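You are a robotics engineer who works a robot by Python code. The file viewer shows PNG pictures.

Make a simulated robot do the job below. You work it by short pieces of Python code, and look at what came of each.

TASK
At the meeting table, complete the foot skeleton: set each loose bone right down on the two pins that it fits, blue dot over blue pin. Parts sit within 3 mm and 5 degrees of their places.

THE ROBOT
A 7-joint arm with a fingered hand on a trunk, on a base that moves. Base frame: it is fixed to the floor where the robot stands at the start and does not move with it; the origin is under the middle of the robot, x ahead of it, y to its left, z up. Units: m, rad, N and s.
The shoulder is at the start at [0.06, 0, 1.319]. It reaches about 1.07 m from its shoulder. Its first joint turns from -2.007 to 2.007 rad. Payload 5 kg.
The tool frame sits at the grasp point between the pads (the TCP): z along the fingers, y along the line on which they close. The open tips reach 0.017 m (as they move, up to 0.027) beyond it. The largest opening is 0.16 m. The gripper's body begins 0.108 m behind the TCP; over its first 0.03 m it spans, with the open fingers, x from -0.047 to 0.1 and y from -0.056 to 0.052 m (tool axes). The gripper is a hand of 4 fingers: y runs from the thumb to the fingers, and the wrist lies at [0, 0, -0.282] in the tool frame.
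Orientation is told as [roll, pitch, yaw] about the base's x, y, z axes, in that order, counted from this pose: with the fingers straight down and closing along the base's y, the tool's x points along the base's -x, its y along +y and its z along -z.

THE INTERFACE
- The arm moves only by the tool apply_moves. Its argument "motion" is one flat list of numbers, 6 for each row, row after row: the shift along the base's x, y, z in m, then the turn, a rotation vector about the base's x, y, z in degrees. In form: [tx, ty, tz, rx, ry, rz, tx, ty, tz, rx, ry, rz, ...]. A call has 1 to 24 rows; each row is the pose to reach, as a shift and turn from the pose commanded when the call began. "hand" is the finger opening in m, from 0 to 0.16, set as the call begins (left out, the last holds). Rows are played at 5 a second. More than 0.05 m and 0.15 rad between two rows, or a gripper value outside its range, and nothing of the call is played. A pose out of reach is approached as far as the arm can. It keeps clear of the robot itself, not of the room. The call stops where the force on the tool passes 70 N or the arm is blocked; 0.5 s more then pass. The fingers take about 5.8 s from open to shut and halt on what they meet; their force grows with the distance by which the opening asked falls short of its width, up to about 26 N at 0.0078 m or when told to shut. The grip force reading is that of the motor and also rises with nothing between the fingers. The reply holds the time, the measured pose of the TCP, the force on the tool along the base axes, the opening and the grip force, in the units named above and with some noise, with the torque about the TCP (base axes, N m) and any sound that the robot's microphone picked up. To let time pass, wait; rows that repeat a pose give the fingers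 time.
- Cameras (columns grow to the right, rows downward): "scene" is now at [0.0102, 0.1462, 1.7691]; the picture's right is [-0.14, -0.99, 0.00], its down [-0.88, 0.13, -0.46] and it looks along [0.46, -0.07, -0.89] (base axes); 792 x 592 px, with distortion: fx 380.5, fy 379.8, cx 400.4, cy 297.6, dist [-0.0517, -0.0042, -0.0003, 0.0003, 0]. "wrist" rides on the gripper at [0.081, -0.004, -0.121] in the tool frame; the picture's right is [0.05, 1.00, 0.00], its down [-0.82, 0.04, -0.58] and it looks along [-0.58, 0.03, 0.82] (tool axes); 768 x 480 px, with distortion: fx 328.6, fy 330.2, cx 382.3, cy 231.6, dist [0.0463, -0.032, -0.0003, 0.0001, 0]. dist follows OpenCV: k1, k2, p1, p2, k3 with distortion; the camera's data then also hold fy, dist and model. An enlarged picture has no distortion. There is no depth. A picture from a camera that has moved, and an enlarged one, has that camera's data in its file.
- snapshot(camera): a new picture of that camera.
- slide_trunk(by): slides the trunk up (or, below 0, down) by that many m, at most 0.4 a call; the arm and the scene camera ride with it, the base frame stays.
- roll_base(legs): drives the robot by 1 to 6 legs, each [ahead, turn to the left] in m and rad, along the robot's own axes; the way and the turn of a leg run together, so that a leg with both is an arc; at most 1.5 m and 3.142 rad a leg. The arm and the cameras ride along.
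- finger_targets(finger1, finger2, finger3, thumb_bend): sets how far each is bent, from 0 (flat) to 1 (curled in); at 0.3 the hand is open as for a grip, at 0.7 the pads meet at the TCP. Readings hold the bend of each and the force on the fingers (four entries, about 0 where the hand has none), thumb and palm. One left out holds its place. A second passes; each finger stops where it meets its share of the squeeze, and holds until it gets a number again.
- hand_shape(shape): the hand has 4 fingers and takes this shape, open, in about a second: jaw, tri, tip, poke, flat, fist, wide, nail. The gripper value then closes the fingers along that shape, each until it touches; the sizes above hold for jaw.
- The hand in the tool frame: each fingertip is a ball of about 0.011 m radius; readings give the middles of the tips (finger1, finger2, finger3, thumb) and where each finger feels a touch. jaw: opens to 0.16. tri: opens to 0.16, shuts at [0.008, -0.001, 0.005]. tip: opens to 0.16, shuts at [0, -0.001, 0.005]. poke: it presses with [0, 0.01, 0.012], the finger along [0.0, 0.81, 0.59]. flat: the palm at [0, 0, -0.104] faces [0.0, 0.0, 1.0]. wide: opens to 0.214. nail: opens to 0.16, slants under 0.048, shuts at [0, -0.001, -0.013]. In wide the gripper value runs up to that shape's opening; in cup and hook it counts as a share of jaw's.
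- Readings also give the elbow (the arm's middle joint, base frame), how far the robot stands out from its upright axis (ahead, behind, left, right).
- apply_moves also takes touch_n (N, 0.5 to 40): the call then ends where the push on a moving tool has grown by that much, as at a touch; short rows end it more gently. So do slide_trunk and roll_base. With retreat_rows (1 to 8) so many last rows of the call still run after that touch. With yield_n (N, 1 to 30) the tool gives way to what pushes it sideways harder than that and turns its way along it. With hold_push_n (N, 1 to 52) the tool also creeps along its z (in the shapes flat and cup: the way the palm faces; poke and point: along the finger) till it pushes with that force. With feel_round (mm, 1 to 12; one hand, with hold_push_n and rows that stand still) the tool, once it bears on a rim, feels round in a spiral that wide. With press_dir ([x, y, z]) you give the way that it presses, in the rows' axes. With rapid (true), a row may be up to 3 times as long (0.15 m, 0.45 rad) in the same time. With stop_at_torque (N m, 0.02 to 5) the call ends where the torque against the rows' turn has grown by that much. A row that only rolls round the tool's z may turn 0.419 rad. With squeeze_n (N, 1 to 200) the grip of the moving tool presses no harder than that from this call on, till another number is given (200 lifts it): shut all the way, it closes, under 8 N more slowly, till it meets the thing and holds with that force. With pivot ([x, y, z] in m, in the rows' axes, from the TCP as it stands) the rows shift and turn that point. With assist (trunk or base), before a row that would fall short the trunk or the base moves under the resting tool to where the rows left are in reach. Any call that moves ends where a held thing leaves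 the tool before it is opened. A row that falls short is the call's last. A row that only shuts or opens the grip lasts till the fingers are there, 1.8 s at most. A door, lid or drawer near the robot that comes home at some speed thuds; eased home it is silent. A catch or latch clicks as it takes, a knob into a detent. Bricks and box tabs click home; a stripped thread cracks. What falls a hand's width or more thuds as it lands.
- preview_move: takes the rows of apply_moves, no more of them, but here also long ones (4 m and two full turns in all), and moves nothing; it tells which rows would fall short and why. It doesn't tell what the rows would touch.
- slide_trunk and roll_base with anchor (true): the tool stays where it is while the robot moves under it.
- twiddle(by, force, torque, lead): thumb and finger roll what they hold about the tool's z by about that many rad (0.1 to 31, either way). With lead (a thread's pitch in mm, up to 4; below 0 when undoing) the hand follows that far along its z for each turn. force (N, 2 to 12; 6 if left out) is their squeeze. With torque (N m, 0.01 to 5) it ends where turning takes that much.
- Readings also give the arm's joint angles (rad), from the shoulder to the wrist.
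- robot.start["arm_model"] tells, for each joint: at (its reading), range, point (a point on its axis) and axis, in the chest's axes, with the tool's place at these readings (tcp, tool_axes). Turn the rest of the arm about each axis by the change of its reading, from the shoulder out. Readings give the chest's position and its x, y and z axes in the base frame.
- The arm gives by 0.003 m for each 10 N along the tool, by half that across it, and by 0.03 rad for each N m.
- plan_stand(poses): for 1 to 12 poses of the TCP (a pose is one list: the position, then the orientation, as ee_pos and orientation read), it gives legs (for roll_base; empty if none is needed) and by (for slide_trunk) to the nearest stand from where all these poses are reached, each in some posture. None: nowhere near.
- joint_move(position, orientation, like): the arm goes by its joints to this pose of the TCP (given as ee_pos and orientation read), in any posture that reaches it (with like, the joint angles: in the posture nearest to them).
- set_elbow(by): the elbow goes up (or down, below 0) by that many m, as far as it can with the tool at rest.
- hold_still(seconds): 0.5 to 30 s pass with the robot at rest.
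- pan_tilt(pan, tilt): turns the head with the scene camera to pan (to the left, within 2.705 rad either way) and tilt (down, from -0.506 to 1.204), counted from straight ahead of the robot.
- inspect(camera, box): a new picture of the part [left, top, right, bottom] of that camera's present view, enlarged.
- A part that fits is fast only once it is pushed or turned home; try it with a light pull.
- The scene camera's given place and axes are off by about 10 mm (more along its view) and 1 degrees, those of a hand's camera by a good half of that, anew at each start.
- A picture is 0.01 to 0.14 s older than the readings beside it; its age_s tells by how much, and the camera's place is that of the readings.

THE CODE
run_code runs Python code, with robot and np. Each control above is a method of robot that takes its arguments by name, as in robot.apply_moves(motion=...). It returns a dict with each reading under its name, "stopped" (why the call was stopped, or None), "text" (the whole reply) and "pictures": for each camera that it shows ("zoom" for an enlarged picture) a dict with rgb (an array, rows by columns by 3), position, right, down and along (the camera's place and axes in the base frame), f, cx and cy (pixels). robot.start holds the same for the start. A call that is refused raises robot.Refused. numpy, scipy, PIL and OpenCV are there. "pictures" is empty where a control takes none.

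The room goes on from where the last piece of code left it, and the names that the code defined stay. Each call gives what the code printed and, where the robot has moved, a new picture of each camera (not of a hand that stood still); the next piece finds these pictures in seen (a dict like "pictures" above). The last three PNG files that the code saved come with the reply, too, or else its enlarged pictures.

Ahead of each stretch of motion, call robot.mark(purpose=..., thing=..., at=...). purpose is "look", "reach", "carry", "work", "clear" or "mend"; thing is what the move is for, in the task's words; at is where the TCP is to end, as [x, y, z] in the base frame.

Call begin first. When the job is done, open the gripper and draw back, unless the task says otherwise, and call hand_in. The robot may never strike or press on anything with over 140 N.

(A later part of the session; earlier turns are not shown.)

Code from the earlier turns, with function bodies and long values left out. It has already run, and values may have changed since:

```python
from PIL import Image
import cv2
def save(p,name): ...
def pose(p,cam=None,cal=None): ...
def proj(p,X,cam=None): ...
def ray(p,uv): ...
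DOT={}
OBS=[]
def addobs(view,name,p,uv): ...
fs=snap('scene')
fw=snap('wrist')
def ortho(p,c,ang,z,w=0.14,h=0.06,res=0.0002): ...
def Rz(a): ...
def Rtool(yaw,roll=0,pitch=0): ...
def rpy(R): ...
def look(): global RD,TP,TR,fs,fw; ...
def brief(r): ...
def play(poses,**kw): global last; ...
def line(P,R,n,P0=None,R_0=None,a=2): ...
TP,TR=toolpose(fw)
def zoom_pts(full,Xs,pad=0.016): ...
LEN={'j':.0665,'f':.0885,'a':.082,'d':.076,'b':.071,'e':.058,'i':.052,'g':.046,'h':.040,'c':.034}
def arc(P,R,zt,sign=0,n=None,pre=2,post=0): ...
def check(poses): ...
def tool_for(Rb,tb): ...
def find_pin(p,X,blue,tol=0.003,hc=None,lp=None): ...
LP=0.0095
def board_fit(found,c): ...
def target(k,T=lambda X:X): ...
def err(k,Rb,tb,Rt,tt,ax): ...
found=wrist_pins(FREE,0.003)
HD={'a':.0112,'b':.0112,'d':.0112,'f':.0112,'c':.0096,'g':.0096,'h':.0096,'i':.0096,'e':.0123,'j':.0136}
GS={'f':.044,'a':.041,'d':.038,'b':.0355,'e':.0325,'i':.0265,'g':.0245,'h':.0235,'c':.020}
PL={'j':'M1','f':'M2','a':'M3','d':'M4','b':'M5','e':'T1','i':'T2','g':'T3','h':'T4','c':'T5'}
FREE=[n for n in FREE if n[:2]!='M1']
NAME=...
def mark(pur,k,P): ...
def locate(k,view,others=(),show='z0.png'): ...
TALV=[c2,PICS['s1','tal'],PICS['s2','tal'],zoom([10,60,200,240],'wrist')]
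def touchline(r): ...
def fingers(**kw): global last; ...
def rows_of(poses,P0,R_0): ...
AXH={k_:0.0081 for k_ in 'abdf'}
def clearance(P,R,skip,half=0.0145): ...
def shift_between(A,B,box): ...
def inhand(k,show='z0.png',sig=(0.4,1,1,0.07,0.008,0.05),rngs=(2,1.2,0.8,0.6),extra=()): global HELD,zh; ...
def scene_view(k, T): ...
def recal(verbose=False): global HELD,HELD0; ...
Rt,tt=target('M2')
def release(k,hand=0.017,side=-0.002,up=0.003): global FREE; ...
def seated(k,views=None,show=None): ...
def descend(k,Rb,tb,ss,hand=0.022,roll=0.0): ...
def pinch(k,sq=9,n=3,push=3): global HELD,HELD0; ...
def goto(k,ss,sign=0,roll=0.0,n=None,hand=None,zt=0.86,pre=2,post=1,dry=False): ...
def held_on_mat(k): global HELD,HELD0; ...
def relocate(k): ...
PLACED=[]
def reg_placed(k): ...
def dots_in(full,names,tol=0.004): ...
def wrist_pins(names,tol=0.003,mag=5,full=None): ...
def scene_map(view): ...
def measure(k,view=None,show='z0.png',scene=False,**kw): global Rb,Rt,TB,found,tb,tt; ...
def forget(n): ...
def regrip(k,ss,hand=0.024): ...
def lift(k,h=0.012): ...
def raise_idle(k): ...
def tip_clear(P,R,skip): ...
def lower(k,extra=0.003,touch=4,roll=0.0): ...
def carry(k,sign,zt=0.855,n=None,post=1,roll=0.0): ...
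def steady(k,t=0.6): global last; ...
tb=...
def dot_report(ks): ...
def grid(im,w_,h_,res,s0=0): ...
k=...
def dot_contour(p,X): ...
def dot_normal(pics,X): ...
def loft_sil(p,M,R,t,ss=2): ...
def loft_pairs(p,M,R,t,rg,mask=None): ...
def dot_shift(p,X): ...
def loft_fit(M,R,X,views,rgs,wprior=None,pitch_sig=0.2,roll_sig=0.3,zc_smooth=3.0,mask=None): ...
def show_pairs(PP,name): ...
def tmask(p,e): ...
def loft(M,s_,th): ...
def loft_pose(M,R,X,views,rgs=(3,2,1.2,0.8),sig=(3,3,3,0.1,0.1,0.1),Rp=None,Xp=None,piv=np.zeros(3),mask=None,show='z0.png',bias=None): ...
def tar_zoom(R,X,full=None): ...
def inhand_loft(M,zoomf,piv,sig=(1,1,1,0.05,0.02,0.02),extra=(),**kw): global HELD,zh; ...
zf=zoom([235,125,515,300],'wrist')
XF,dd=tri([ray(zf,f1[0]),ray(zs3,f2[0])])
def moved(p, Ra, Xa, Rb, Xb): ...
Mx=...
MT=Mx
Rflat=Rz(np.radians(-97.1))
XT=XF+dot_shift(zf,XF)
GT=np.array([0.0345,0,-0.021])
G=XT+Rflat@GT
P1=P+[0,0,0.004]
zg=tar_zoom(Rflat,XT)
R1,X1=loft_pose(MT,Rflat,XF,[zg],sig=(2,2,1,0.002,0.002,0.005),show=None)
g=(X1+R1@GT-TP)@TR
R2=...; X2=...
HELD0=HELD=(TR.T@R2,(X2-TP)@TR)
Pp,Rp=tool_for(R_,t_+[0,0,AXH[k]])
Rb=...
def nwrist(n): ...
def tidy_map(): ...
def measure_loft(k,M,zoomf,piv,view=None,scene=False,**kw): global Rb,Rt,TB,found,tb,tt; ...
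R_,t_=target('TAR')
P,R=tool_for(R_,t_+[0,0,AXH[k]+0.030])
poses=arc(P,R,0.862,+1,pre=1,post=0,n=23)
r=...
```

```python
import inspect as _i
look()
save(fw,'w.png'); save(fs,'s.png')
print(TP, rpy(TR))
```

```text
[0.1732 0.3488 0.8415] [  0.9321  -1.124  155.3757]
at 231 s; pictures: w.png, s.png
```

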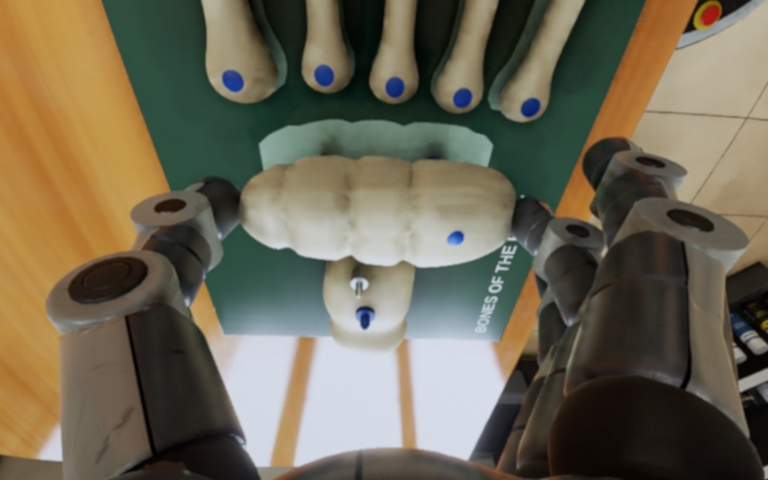

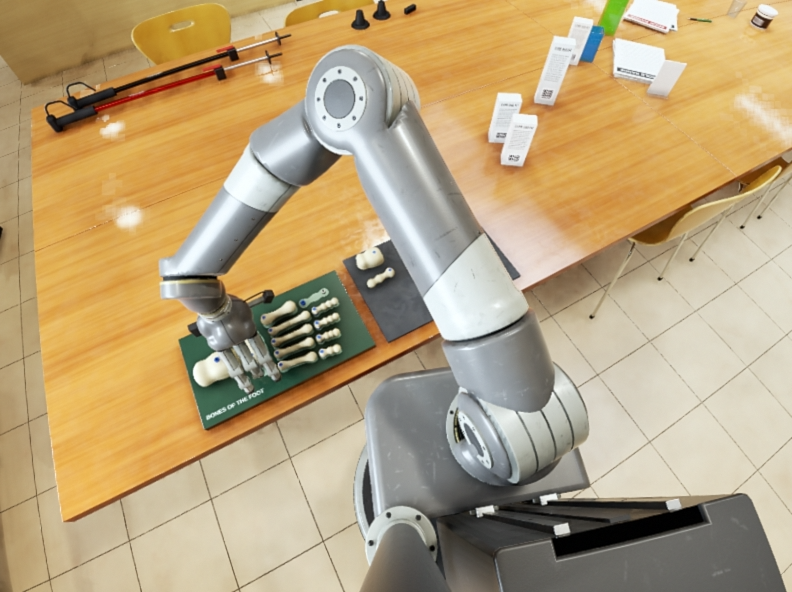

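```python
print(FREE,PLACED);print({k_:np.round(v,4).tolist() for k_,v in DOT.items()});print(PL,LEN,AXH,HD,GS)
zt1=zoom_pts(fw,[DOT['TALb'],DOT['TALs']],0.025);save(zt1,'zt.png')
```

```text
['T1b', 'T1s', 'TARb', 'TARs'] ['Pj', 'Pf', 'Pa', 'Pd', 'Pb', 'Pc', 'Ph', 'Pg', 'Pi']
{'a': [0.6223, 0.2685, 0.7978], 'b': [0.5986, 0.2027, 0.7978], 'c': [0.5905, 0.1402, 0.7962], 'd': [0.5993, 0.0602, 0.7979], 'e': [0.5427, 0.2346, 0.8015], 'f': [0.5294, 0.1687, 0.798], 'g': [0.4395, 0.1322, 0.7959], 'h': [0.7485, 0.1105, 0.7962], 'i': [0.7428, 0.0633, 0.7962], 'j': [0.7123, 0.0295, 0.8046], 'tal': [0.5545, 0.2955, 0.8152], 'tar': [0.8975, 0.2466, 0.806], 'T1b': [0.3373, 0.351, 0.7981], 'T1s': [0.3922, 0.3318, 0.7981], 'T2b': [0.3372, 0.3065, 0.798], 'T2s': [0.3854, 0.2866, 0.7982], 'T3b': [0.3137, 0.2767, 0.7979], 'T3s': [0.3553, 0.2566, 0.7982], 'T4b': [0.2903, 0.2478, 0.798], 'T4s': [0.3253, 0.2281, 0.7982], 'T5b': [0.2673, 0.2184, 0.7979], 'T5s': [0.2958, 0.1997, 0.7982], 'M1b': [0.2448, 0.3836, 0.7982], 'M1s': [0.3073, 0.3616, 0.7985], 'M2b': [0.2326, 0.3496, 0.7981], 'M2s': [0.3142, 0.316, 0.7985], 'M3b': [0.2175, 0.3235, 0.7981], 'M3s': [0.2914, 0.2876, 0.7984], 'M4b': [0.2023, 0.2974, 0.7981], 'M4s': [0.2687, 0.2601, 0.7983], 'M5b': [0.1872, 0.2714, 0.7981], 'M5s': [0.2465, 0.2322, 0.7984], 'TARb': [0.1639, 0.3193, 0.798], 'TARs': [0.1897, 0.3758, 0.7985], 'TALb': [0.1062, 0.3858, 0.8374], 'TALs': [0.1327, 0.3778, 0.8383], 'Pj': [0.2452, 0.3842, 0.8222], 'Pf': [0.2328, 0.3503, 0.8162], 'Pa': [0.2176, 0.3242, 0.8163], 'Pd': [0.2025, 0.2981, 0.8162], 'Pb': [0.1872, 0.2709, 0.8162], 'Pc': [0.2676, 0.2181, 0.8147], 'Ph': [0.2902, 0.2481, 0.8145], 'Pg': [0.3141, 0.2769, 0.8143], 'Pi': [0.3372, 0.3065, 0.8146]}
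{'j': 'M1', 'f': 'M2', 'a': 'M3', 'd': 'M4', 'b': 'M5', 'e': 'T1', 'i': 'T2', 'g': 'T3', 'h': 'T4', 'c': 'T5', 'tar': 'TAR'} {'j': 0.066, 'f': 0.088, 'a': 0.082, 'd': 0.076, 'b': 0.071, 'e': 0.058, 'i': 0.052, 'g': 0.046, 'h': 0.04, 'c': 0.034, 'tar': 0.062} {'a': 0.0073, 'b': 0.0073, 'd': 0.0073, 'f': 0.0073, 'c': 0.0069, 'g': 0.0069, 'h': 0.0069, 'i': 0.0069, 'e': 0.0093, 'j': 0.01, 'tar': 0.0305} {'a': 0.0112, 'b': 0.0112, 'd': 0.0112, 'f': 0.0112, 'c': 0.0096, 'g': 0.0096, 'h': 0.0096, 'i': 0.0096, 'e': 0.0123, 'j': 0.0136} {'f': 0.044, 'a': 0.041, 'd': 0.038, 'b': 0.0355, 'e': 0.028, 'i': 0.026, 'g': 0.023, 'h': 0.02, 'c': 0.0195, 'tar': 0.034}
at 231 s; pictures: zt.png
```

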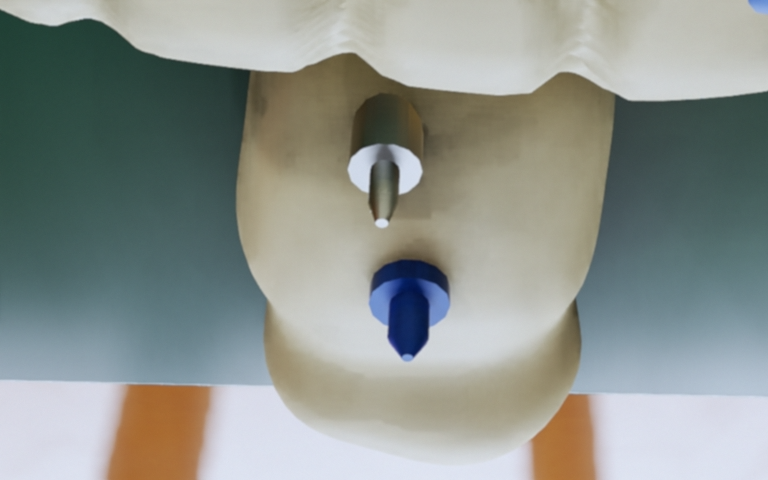

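```python
for n in ('TALb','TALs'): print(n,proj(zt1,DOT[n]),proj(zt1,DOT[n]+[0,0,LP]),find_pin(zt1,DOT[n],n[-1]=='b',0.004,hc=0.003))
```

```text
TALb [403.8524 312.8521] [401.6048 366.9338] (array([408.84 , 302.859]), 0.9739308953285217, array([ 0.7329, -1.4683]))
TALs [379.6802 184.717 ] [376.1565 238.4877] (array([384.7416, 170.269 ]), 0.9233081340789795, array([ 0.68 , -1.941]))
at 231 s; pictures: none, as the robot has not moved
```

```python
TALOBS=[]
def tal_pins(view,full=None,pad=0.025):
    z=zoom_pts(full or fw,[DOT['TALb'],DOT['TALs']],pad)
    for n in ('TALb','TALs'):
        f=find_pin(z,DOT[n],n[-1]=='b',0.004,hc=0.003);print(n,f)
        if f is not None and f[1]>(0.93 if n[-1]=='b' else 0.85): TALOBS.append((view,n,z,f[0]))
    return z
tal_pins('w24')
P1,R1=tool_for(Rt,tt+[0,0,LP+0.0035+AXH[k]]);print(P1,rpy(R1))
r=play(line(P1,R1,5),touch_n=3);touchline(r)
measure_loft(k,MT,tar_zoom,GT,view='w25',sig=(1,1,0.7,0.02,0.01,0.02))
z=tal_pins('w25');save(z,'zt.png');save(fw,'w.png')
```

```text
TALb (array([408.8474, 302.8635]), 0.9741853475570679, array([ 0.7339, -1.4677]))
TALs (array([384.7448, 170.2935]), 0.921995222568512, array([ 0.6804, -1.9378]))
[0.1764 0.3489 0.827 ] [  0.7968  -0.2775 155.4469]
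t 232.6 stop None pos [0.1774, 0.3495, 0.829] F [0.4, 0.2, -1.7] T [0.01, -0.01, 0.03] w 0.1282 gf 6.4 ff [0.0, 5.3, 0.0, 0.0, 5.3, 0.1] tips [[-0.0008, 0.0697, 0.0062], [-0.0003, -0.076, 0.0049]]
['touch: [-, [-0.0013, 0.0614, 0.0062], -, [-0.0021, -0.0647, 0.0047]]'] [0.26, 0.4, 0.27, 0.36] idle z 0.0039 0.0053
 board shift mm [ 0.88 -0.71  0.36] deg -0.04 {'Pj': 0.03, 'Pf': 0.03, 'Pa': 0.04, 'Pd': 0.02, 'Pb': 0.03}
scene [-1.96 12.8  -8.85  6.6   3.59  0.98] [0.93 0.96 0.74 0.94 0.91 0.65]
wrist [ 0.73  3.27 -6.16  0.62  0.5  -5.49] [0.21 0.36 0.42 0.91 0.8  0.67] rms 0.052 gap res [ 0.8255 -0.1157] cam in tool [ 0.0822 -0.003  -0.1277]
 loft pose [0.165  0.3199 0.8447] [ 0.11  0.02 65.37] [248] [[7.1, 7.6]] sd [0.19 0.28 0.36] [0.5  0.37 0.27]
 in-hand change mm [-0.05  0.03 -0.07] deg [0.04 0.06 0.01] grip pt [ 0.0009 -0.0023  0.0064]
 board shift mm [ 0.71 -0.55  0.22] deg -0.03 {'Pj': 0.03, 'Pf': 0.03, 'Pa': 0.03, 'Pd': 0.02, 'Pb': 0.02}
 hole-pin (along,side,up) mm [ 1.22  0.29 15.73]
 hole-pin (along,side,up) mm [ 1.22  0.23 15.71]
 rpy err [ 0.11  0.02 -0.06]
TALb (array([408.8199, 297.5804]), 0.9705047011375427, array([ 0.712 , -2.0206]))
TALs (array([385.8519, 168.0193]), 0.9061566591262817, array([ 0.689 , -2.5571]))
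at 233 s; pictures: scene, wrist, z0.png, zt.png, w.png
```

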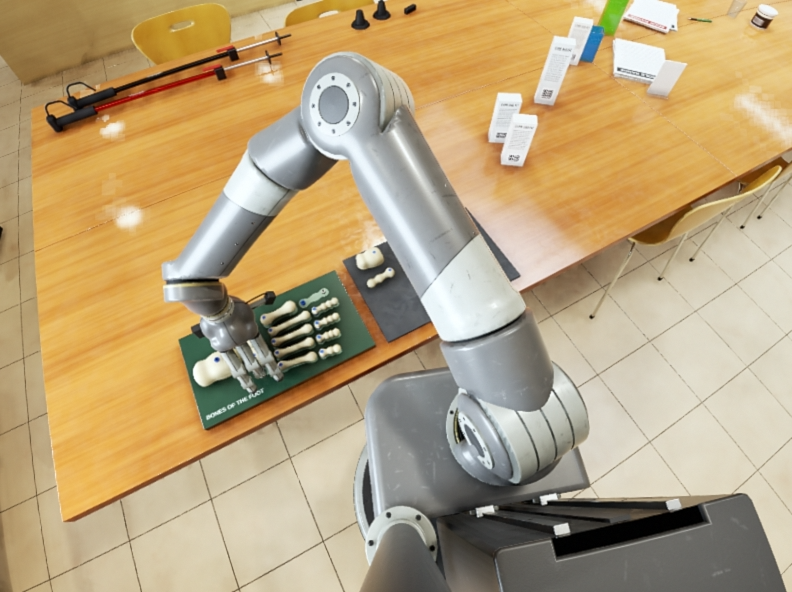

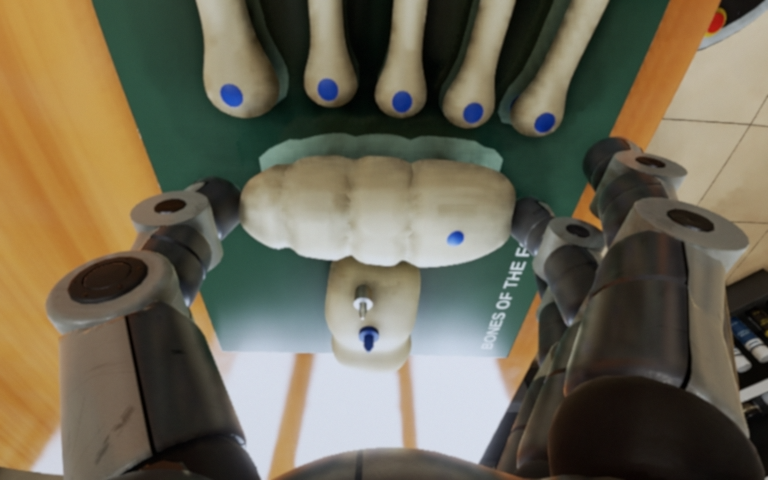

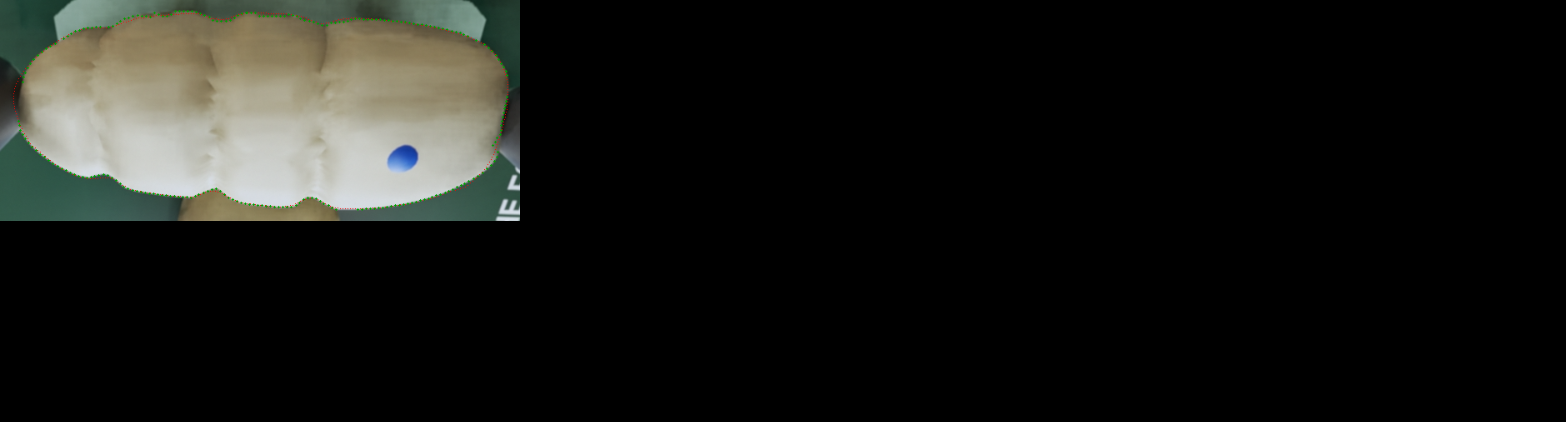

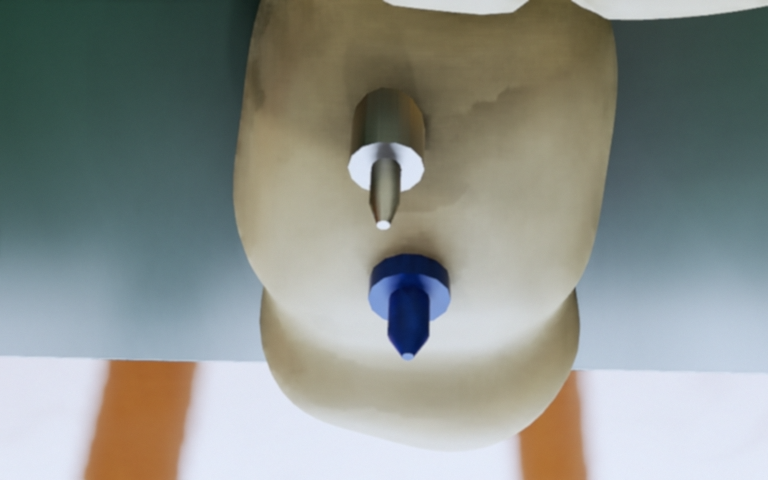

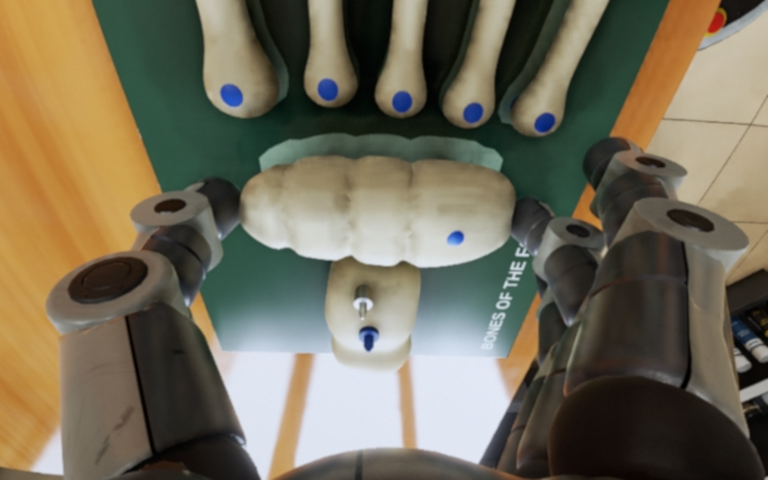

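```python
r=lower(k,extra=0.004,touch=4.5)
measure_loft(k,MT,tar_zoom,GT,sig=(1,1,1.5,0.05,0.02,0.02));save(fw,'w.png')
```

```text
t 236.0 stop stopped in row 14: the force on the tool changed by as much as was asked; the commanded pose now lies on the row's line, as far along as the tool got pos [0.1773, 0.3472, 0.8121] F [-0.2, 0.2, -1.5] T [-0.02, 0.0, 0.03] w 0.1279 gf 6.1 ff [0.1, 5.6, 0.0, 0.1, 5.5, 0.1] tips [[-0.0008, 0.0697, 0.0062], [0.0003, -0.075, 0.0056]]
['touch: [-, [-0.0013, 0.062, 0.0056], -, [-0.0019, -0.0642, 0.0041]]'] [0.26, 0.4, 0.27, 0.36] idle z 0.0039 0.0053
 loft pose [0.1638 0.3194 0.8297] [ 0.43 -0.79 65.69] [177] [[7.2, 7.7]] sd [0.24 0.4  0.52] [0.6  0.46 0.43]
 in-hand change mm [0.13 1.01 0.85] deg [ 0.72 -0.89 -0.05] grip pt [-0.0002 -0.0024  0.0055]
 board shift mm [-0.24  0.37  1.59] deg -0.04 {'Pj': 0.05, 'Pf': 0.02, 'Pa': 0.04, 'Pd': 0.03, 'Pb': 0.03}
 hole-pin (along,side,up) mm [ 0.27  0.09 -0.64]
 hole-pin (along,side,up) mm [0.26 0.39 0.21]
 rpy err [ 0.43 -0.79  0.27]
at 236 s; pictures: scene, wrist, z0.png, w.png
```

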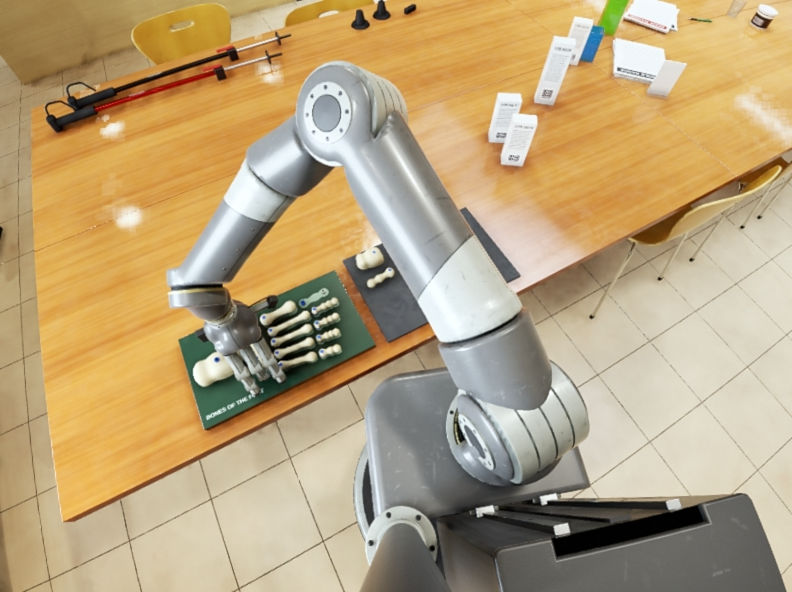

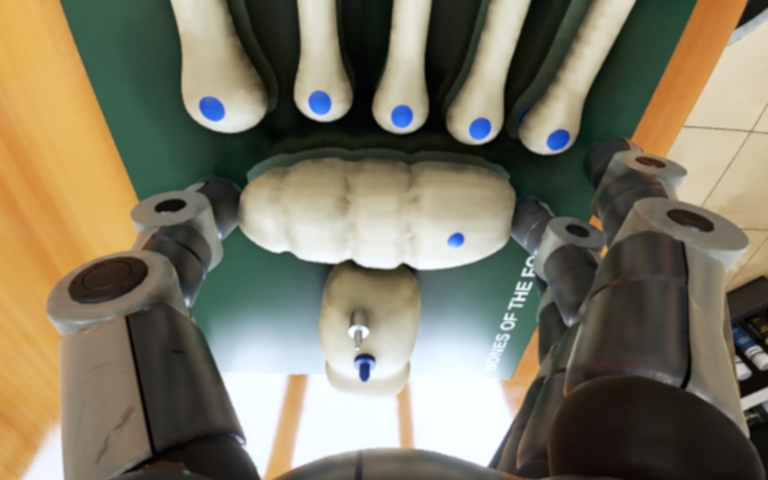

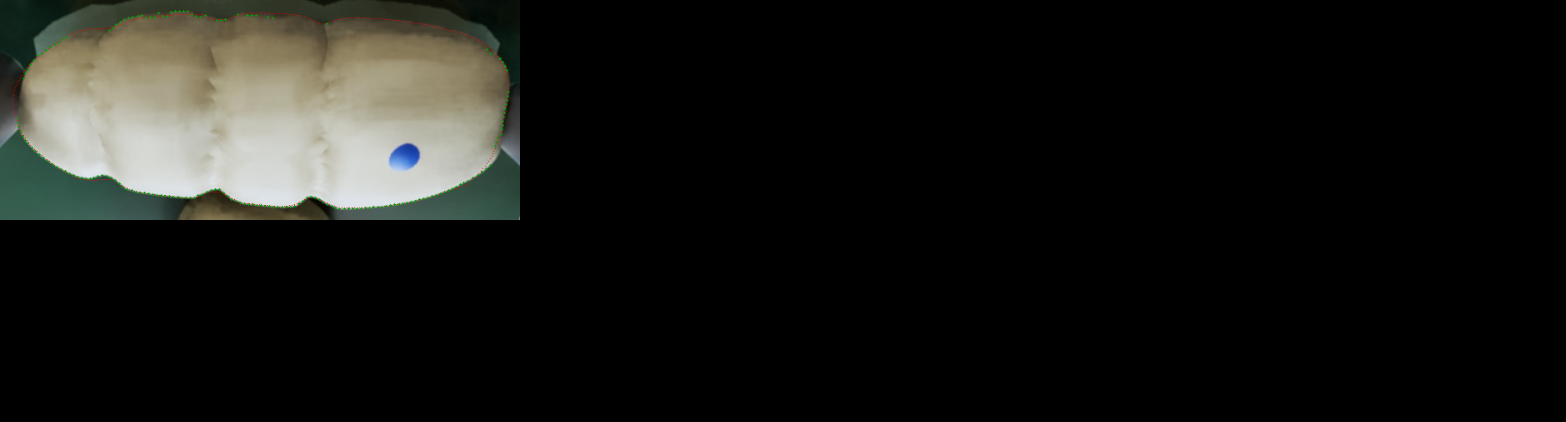

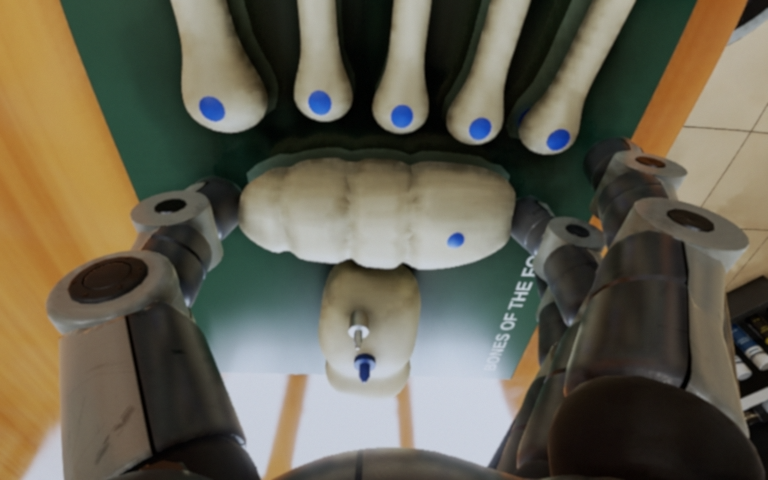

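```python
look()
measure_loft(k,MT,tar_zoom,GT,view='w26',sig=(1,1,1.5,0.05,0.02,0.02),show=None)
z=tal_pins('w26')
print(len(TALV))
for p in TALV: print(p['cam'],np.round(p['position'],3),p['rgb'].shape,round(p['f']),np.round(proj(p,DOT['tal'])))
ztal=zoom_pts(fs,[DOT['tal']+[0.02,-0.007,-0.02],DOT['tal']+[-0.05,0.02,-0.02]],0.04)
print({a:(np.round(b,4).tolist() if hasattr(b,'__len__') else b) for a,b in MT.items()})
save(ztal,'zt.png')
```

```text
board shift mm [-0.24  0.37  1.59] deg -0.04 {'Pj': 0.05, 'Pf': 0.02, 'Pa': 0.03, 'Pd': 0.03, 'Pb': 0.03}
scene [-2.   12.71 -8.95  6.52  3.61  1.1 ] [0.92 0.95 0.73 0.94 0.91 0.63]
wrist [ 0.75  3.25 -6.17  0.61  0.51 -5.36] [0.21 0.36 0.42 0.91 0.79 0.66] rms 0.051 gap res [ 0.8491 -0.1154] cam in tool [ 0.0822 -0.003  -0.1277]
 loft pose [0.1639 0.3193 0.8298] [ 0.4  -0.73 65.8 ] [165] [[7.1, 7.7]] sd [0.25 0.42 0.54] [0.6  0.47 0.43]
 in-hand change mm [-0.    0.01  0.04] deg [-0.03  0.06  0.11] grip pt [-0.0001 -0.0024  0.0055]
 board shift mm [-0.21  0.35  1.29] deg -0.02 {'Pj': 0.06, 'Pf': 0.02, 'Pa': 0.04, 'Pd': 0.02, 'Pb': 0.03}
 hole-pin (along,side,up) mm [ 0.2  -0.01 -0.35]
 hole-pin (along,side,up) mm [0.19 0.4  0.43]
 rpy err [ 0.4  -0.73  0.38]
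TALb (array([405.8967, 309.1302]), 0.9583779573440552, array([ 0.1526, -0.0682]))
TALs (array([382.3627, 185.6839]), 0.8922869563102722, array([ 0.1427, -0.6761]))
5
scene [0.01  0.146 1.769] (588, 792, 3) 4830 [334. 184.]
scene [ 0.15  -0.097  1.769] (588, 792, 3) 2254 [385. 293.]
scene [ 0.15  -0.097  1.639] (588, 792, 3) 2250 [384. 292.]
wrist [0.566 0.169 0.951] (480, 768, 3) 876 [319. 220.]
wrist [0.288 0.319 0.955] (480, 768, 3) 1526 [353. 410.]
{'s': [-0.028, -0.027, -0.025, -0.022, -0.018, -0.013, -0.007, 0.0, 0.006, 0.012, 0.015, 0.0175, 0.02, 0.0225, 0.025, 0.029, 0.034, 0.039, 0.042, 0.044, 0.046, 0.048, 0.0505, 0.053, 0.057, 0.062, 0.067, 0.07, 0.0725, 0.075, 0.078, 0.081, 0.085, 0.089, 0.092, 0.0945, 0.096, 0.097], 'w': [0.009, 0.0154, 0.0181, 0.0201, 0.0217, 0.0229, 0.0241, 0.025, 0.0254, 0.0252, 0.0246, 0.0238, 0.0231, 0.0241, 0.0248, 0.0252, 0.0249, 0.0243, 0.0235, 0.0226, 0.0226, 0.0225, 0.0233, 0.0231, 0.0229, 0.0223, 0.0214, 0.0207, 0.0197, 0.0197, 0.0197, 0.019, 0.0169, 0.0137, 0.011, 0.0079, 0.0054, 0.003], 'h': [0.0065, 0.0109, 0.0124, 0.0144, 0.0145, 0.0166, 0.0179, 0.0187, 0.0193, 0.0202, 0.0197, 0.0183, 0.0174, 0.0186, 0.0204, 0.0207, 0.021, 0.0215, 0.0201, 0.0187, 0.0182, 0.0191, 0.021, 0.0217, 0.0214, 0.0209, 0.0203, 0.018, 0.0157, 0.0152, 0.0155, 0.0151, 0.0137, 0.0118, 0.0102, 0.008, 0.0058, 0.0033], 'zc': [-0.0207, -0.0206, -0.0204, -0.0201, -0.0198, -0.0194, -0.0189, -0.0184, -0.0181, -0.0182, -0.0185, -0.0188, -0.0189, -0.0188, -0.0186, -0.0184, -0.0189, -0.0194, -0.0197, -0.0198, -0.0198, -0.0198, -0.0198, -0.0198, -0.0197, -0.0196, -0.0194, -0.0193, -0.0191, -0.0188, -0.0183, -0.0179, -0.0177, -0.018, -0.0183, -0.0193, -0.02, -0.0205], 'n': [2.4331, 2.6891], 'ds': [0.0005, 0.0005, 0.0004, 0.0003, 0.0001, 0.0, 0.0, 0.0, 0.0, 0.0, 0.0, 0.0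, 0.0, 0.0, 0.0, 0.0, 0.0, 0.0, 0.0, 0.0, 0.0, 0.0, 0.0, 0.0, 0.0, 0.0, 0.0, 0.0, 0.0, 0.0, 0.0, 0.0, 0.0, 0.0001, 0.0003, 0.0004, 0.0004, 0.0004], 'cut': -0.03}
at 236 s; pictures: zt.png
```

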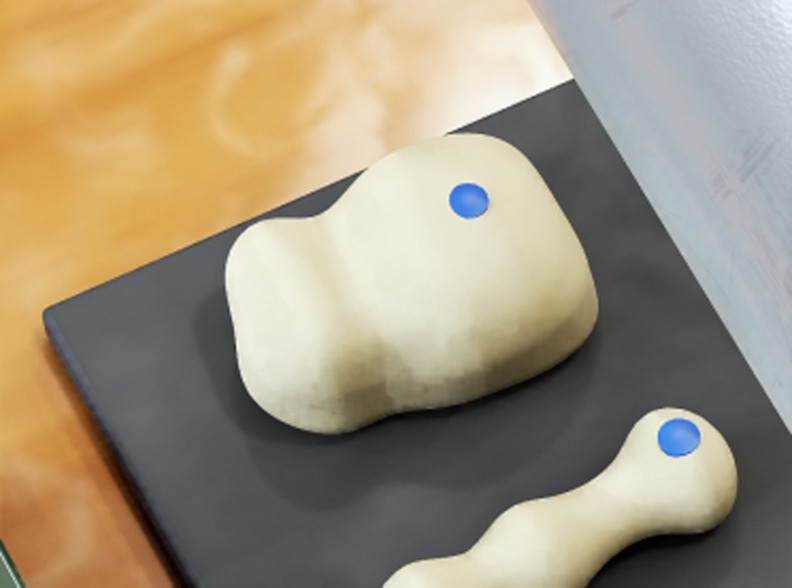

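```python
TV=TALV+[ztal]
ims=[cv2.resize(p['rgb'],(520,386)) for p in TV]
Image.fromarray(np.vstack([np.hstack(ims[:3]),np.hstack(ims[3:])])).save('a.png')
ang=np.radians(159);c=DOT['tal']+0.02*np.array([np.cos(ang),np.sin(ang),0])
ims=[grid(ortho(dict(p,position=p['position']-dot_shift(p,DOT['tal'])),c,ang,0.795,0.104,0.09,0.0002),0.104,0.09,0.0002,0.02) for p in TV]
Image.fromarray(np.vstack([np.hstack(ims[:3]),np.hstack(ims[3:])])).save('b.png')
for p in TV: print(dot_shift(p,DOT['tal'])*1000, (DOT['tal']-pose(p)[0])@Rz(ang))
```

```text
[-0.1551  0.8951  0.046 ] [-0.4702 -0.3359 -0.956 ]
[-0.1679  0.1576 -0.0074] [-0.2471 -0.5236 -0.956 ]
[ 0.0121 -0.0647 -0.0252] [-0.2469 -0.5233 -0.8255]
[-0.4431  1.1166  1.0509] [ 0.0571 -0.1146 -0.143 ]
[-0.0771  0.089  -0.1543] [-0.2577 -0.0729 -0.147 ]
[ 0.1918 -0.1806  0.0099] [-0.2474 -0.523  -0.8258]
at 236 s; pictures: a.png, b.png
```

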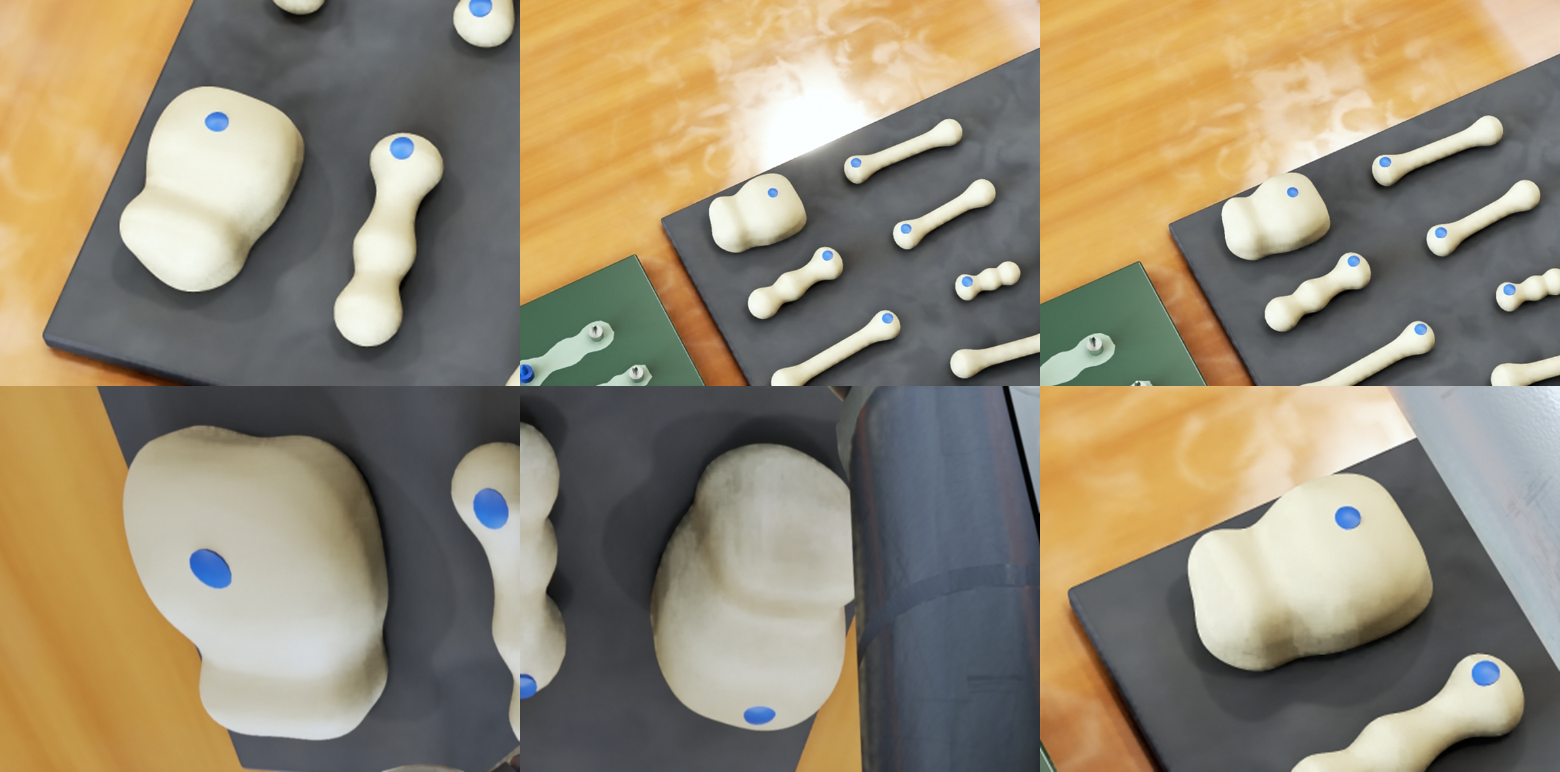

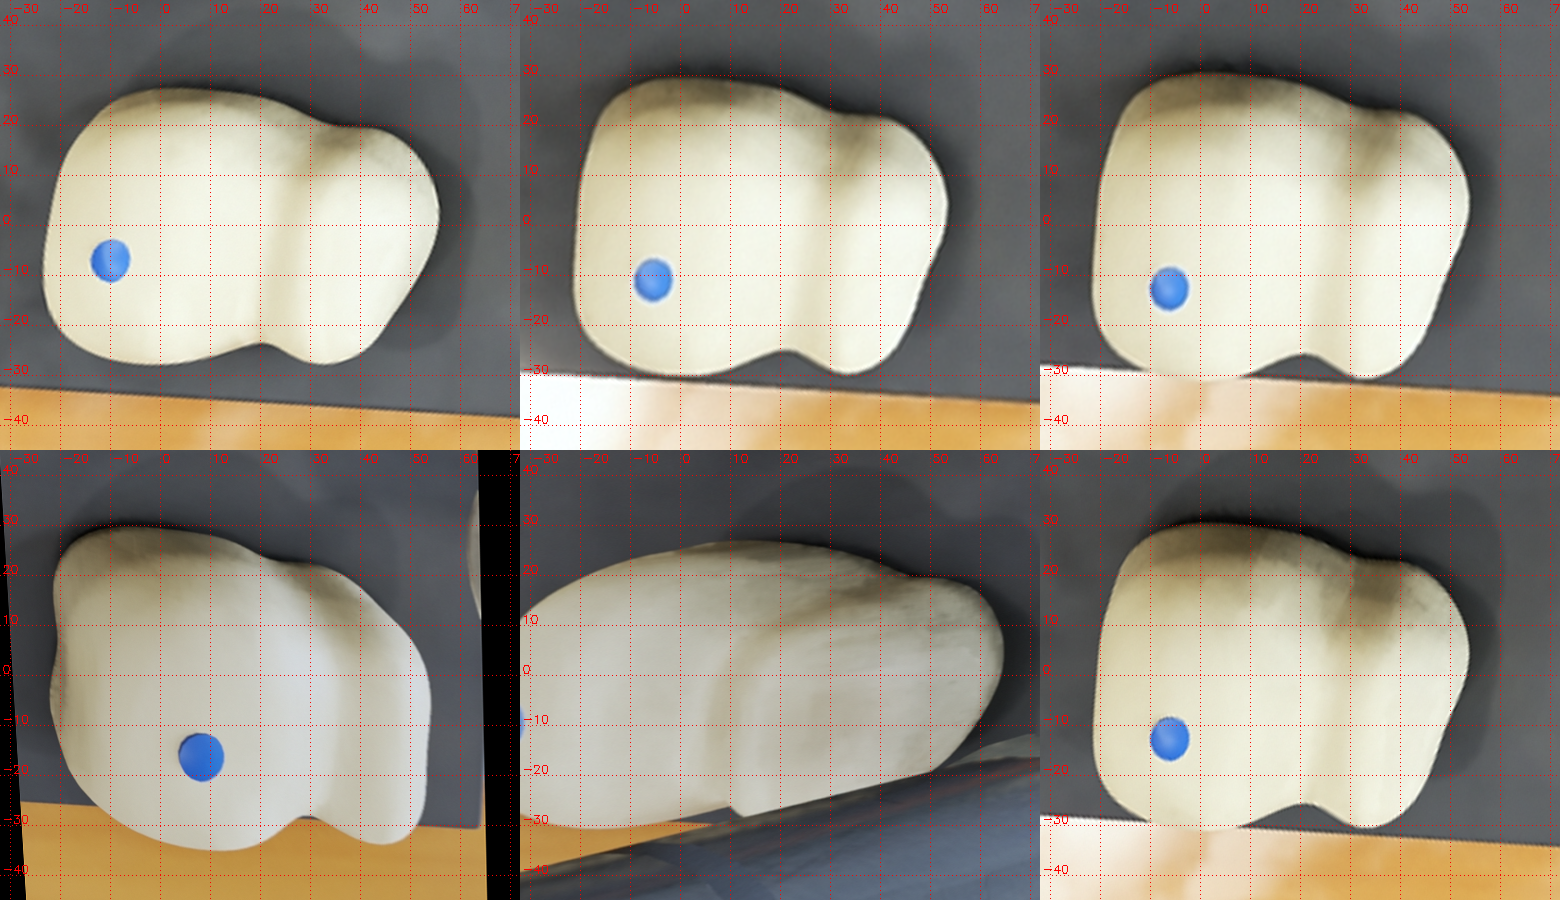

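```python
s_=np.array([-0.021,-0.020,-0.018,-0.015,-0.011,-0.006,0,0.006,0.012,0.018,0.022,0.025,0.028,0.031,0.034,0.038,0.042,0.046,0.049,0.051,0.052])
w_=np.array([0.008,0.014,0.018,0.021,0.0235,0.025,0.0255,0.0255,0.0248,0.023,0.0215,0.020,0.019,0.0192,0.0198,0.020,0.019,0.016,0.012,0.008,0.004])
ML=dict(s=s_,w=w_,h=w_*0.8,zc=np.interp(s_,[0,0.025,0.04],[-0.0205,-0.019,-0.015]),n=np.array([2.45,2.5]),ds=np.zeros(len(s_)),cut=-0.036)
RL=Rz(np.radians(159));XL=DOT['tal'].copy()
TV5=[TV[0],TV[1],TV[3],TV[4],TV[5]]
def mk(p,e): return e[:,0]<470 if p is TV[4] else np.ones(len(e),bool)
import time;t0=time.time()
ML,RL,PP=loft_fit(ML,RL,XL,TV5,(5,4,3,2,1.5,1),mask=mk,zc_smooth=1.0,pitch_sig=0.05,roll_sig=0.05);print(time.time()-t0)
show_pairs(PP,'a.png');print(np.round(np.c_[ML['s'],ML['w'],ML['h'],ML['zc']]*1000,1))
```

```text
rpy [ -0.0205   2.3726 155.0549] n [2.9077 2.8435] ends [1.9272 0.5923] med [0.17, 0.11, 0.12, 0.25, 0.11] cost 32.1
1.6426844596862793
[[-21.   10.    5.4 -22.5]
 [-20.   15.    8.9 -22.7]
 [-18.   19.4  13.4 -22.9]
 [-15.   21.2  16.9 -23.3]
 [-11.   22.7  19.1 -22.7]
 [ -6.   24.1  20.5 -21.8]
 [  0.   25.   20.5 -20.7]
 [  6.   25.   20.7 -20.2]
 [ 12.   24.1  21.3 -20.7]
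 [ 18.   22.5  20.3 -21.7]
 [ 22.   21.1  18.5 -22.3]
 [ 25.   20.4  17.3 -21.6]
 [ 28.   20.3  16.7 -20.1]
 [ 31.   20.9  16.5 -18.5]
 [ 34.   21.6  16.3 -17. ]
 [ 38.   22.2  15.7 -16. ]
 [ 42.   21.7  14.4 -16.1]
 [ 46.   18.8  11.6 -18.8]
 [ 49.   11.6  10.9 -21.9]
 [ 51.    5.6   6.2 -24. ]
 [ 52.    1.4   3.3 -25.1]]
at 236 s; pictures: a.png
```

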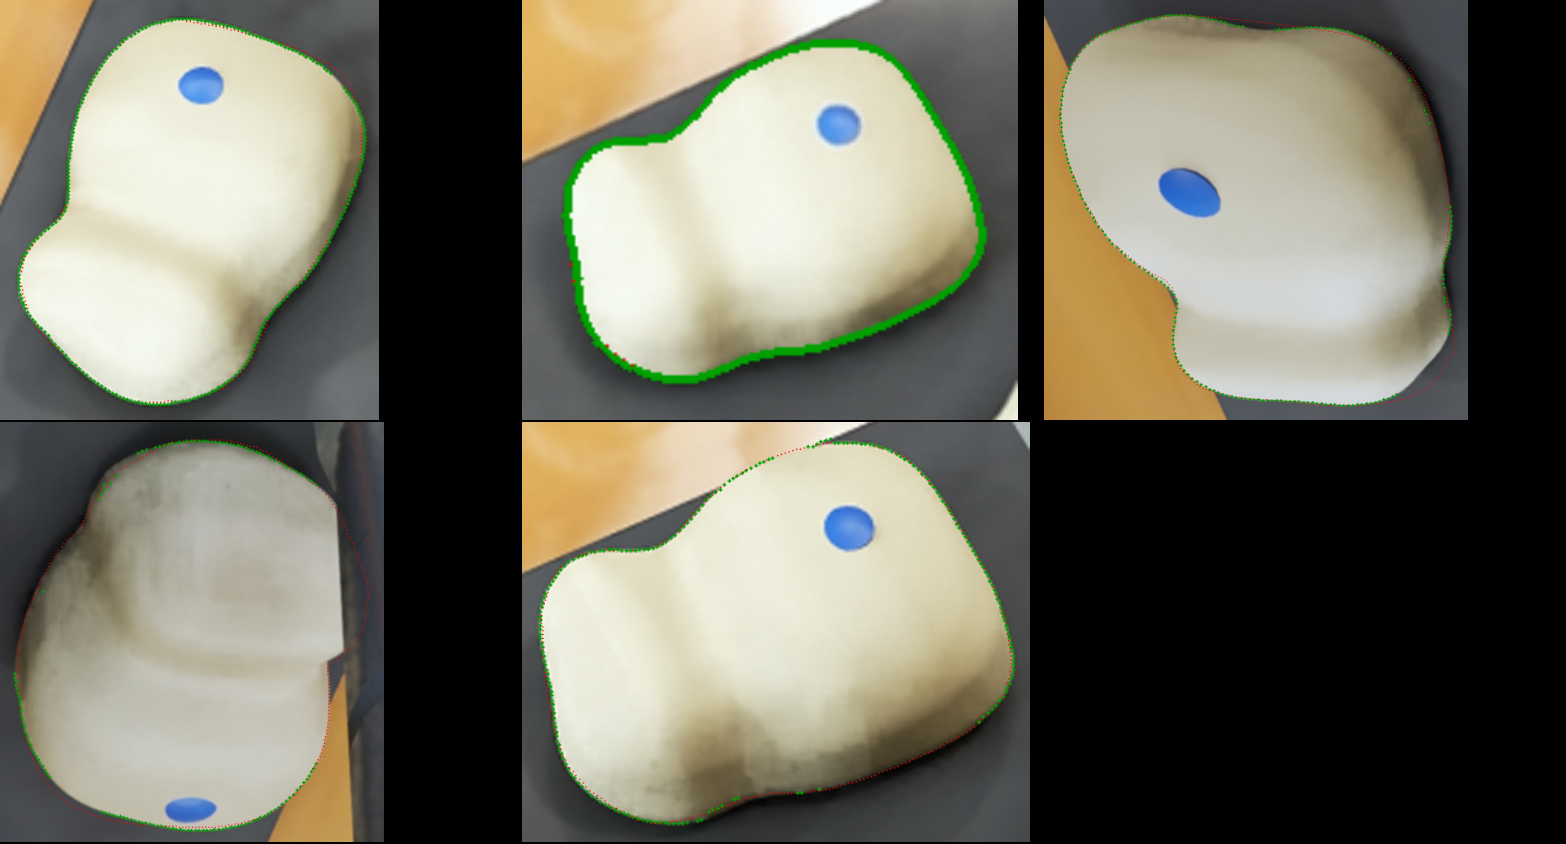

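```python
def com(M):
    S=np.linspace(M['s'][0],M['s'][-1],150);th=np.linspace(0,2*np.pi,200,endpoint=False);A=[];Z=[];Xs=[]
    for s0 in S:
        Q=loft(M,np.full(200,s0),th);y,z=Q[:,1],Q[:,2];cr=y*np.roll(z,-1)-np.roll(y,-1)*z;a=cr.sum()/2;A.append(a);Z.append(((z+np.roll(z,-1))*cr).sum()/6/a);Xs.append(Q[0,0])
    A=np.array(A)*np.gradient(Xs);return A.sum()*1e6,(A*Xs).sum()/A.sum(),(A*Z).sum()/A.sum()
print('talus',com(ML),'block',com(MT),GT,NAME)
PL['tal']='TAL';LEN['tal']=0.028;AXH['tal']=0.036;GS['tal']=0.011
def tal_grasp(R,X,z=0.7995):
    Rg=Rtool(np.degrees(np.arctan2(R[1,0],R[0,0])));P=X+R@[GS['tal'],0,-0.021]-Rg@[0,-0.0015,0.007];P[2]=z;return P,Rg
P,R=tal_grasp(RL,XL);print(P,rpy(R),clearance(P,R,'tal',0.040),clearance(P,R,'tal',0.036))
TARPOSE=(Rb.copy(),tb.copy())
mark('clear',k,TP+[0,0,0.05])
r=play([(TP,TR)]*2,hand=0.146);touchline(r)
FREE=[n for n in FREE if n[:-1]!='TAR']
z=tar_zoom(Rb,tb);R2,X2=loft_pose(MT,Rb,tb,[z],sig=(1,1,1.5,0.05,0.02,0.02));found=wrist_pins(FREE,0.004);TB=board_fit(found,DOT['TARb']);Rt,tt=target('TAR',TB);err('tar',R2,X2,Rt,tt,AXH['tar'])
```

```text
talus (np.float64(91.8066917761138), np.float64(0.013511124311303946), np.float64(-0.01964871746972843)) block (np.float64(142.66543760525764), np.float64(0.03090232806801403), np.float64(-0.016690462154062266)) [ 0.0345  0.     -0.021 ] {'j': 'first metatarsal', 'f': 'second metatarsal', 'a': 'third metatarsal', 'd': 'fourth metatarsal', 'b': 'fifth metatarsal', 'e': 'big toe', 'i': 'second toe', 'g': 'third toe', 'h': 'fourth toe', 'c': 'little toe', 'tal': 'talus', 'tar': 'midfoot block'}
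[0.5448 0.2984 0.7995] [  0.       0.     155.0549] {'finger': ('e', -1.0), 'idle3_.3': ('e', 1.4)} {'finger': ('e', 1.8), 'idle3_.3': ('e', 1.4)}
t 237.7 stop None pos [0.1771, 0.3473, 0.8119] F [0.3, 0.1, -0.7] T [0.0, -0.01, -0.01] w 0.1448 gf 0.1 ff [0.0, 0.0, 0.0, 0.0, 0.1, 0.1] tips [[0.0001, 0.0845, 0.0062], [0.0004, -0.0853, 0.0037]]
[] [0.03, 0.33, 0.02, 0.34] idle z -0.0123 -0.0146
 loft pose [0.1638 0.3195 0.8299] [-0.09 -0.58 65.93] [208] [[7.1, 7.7]] sd [0.19 0.3  0.38] [0.55 0.37 0.31]
 board shift mm [-0.19  0.41  1.24] deg -0.03 {'Pj': 0.06, 'Pf': 0.02, 'Pa': 0.04, 'Pd': 0.01, 'Pb': 0.03}
 hole-pin (along,side,up) mm [ 0.16 -0.1  -0.22]
 hole-pin (along,side,up) mm [0.16 0.46 0.4 ]
 rpy err [-0.09 -0.58  0.51]
at 238 s; pictures: scene, wrist, z0.png
```

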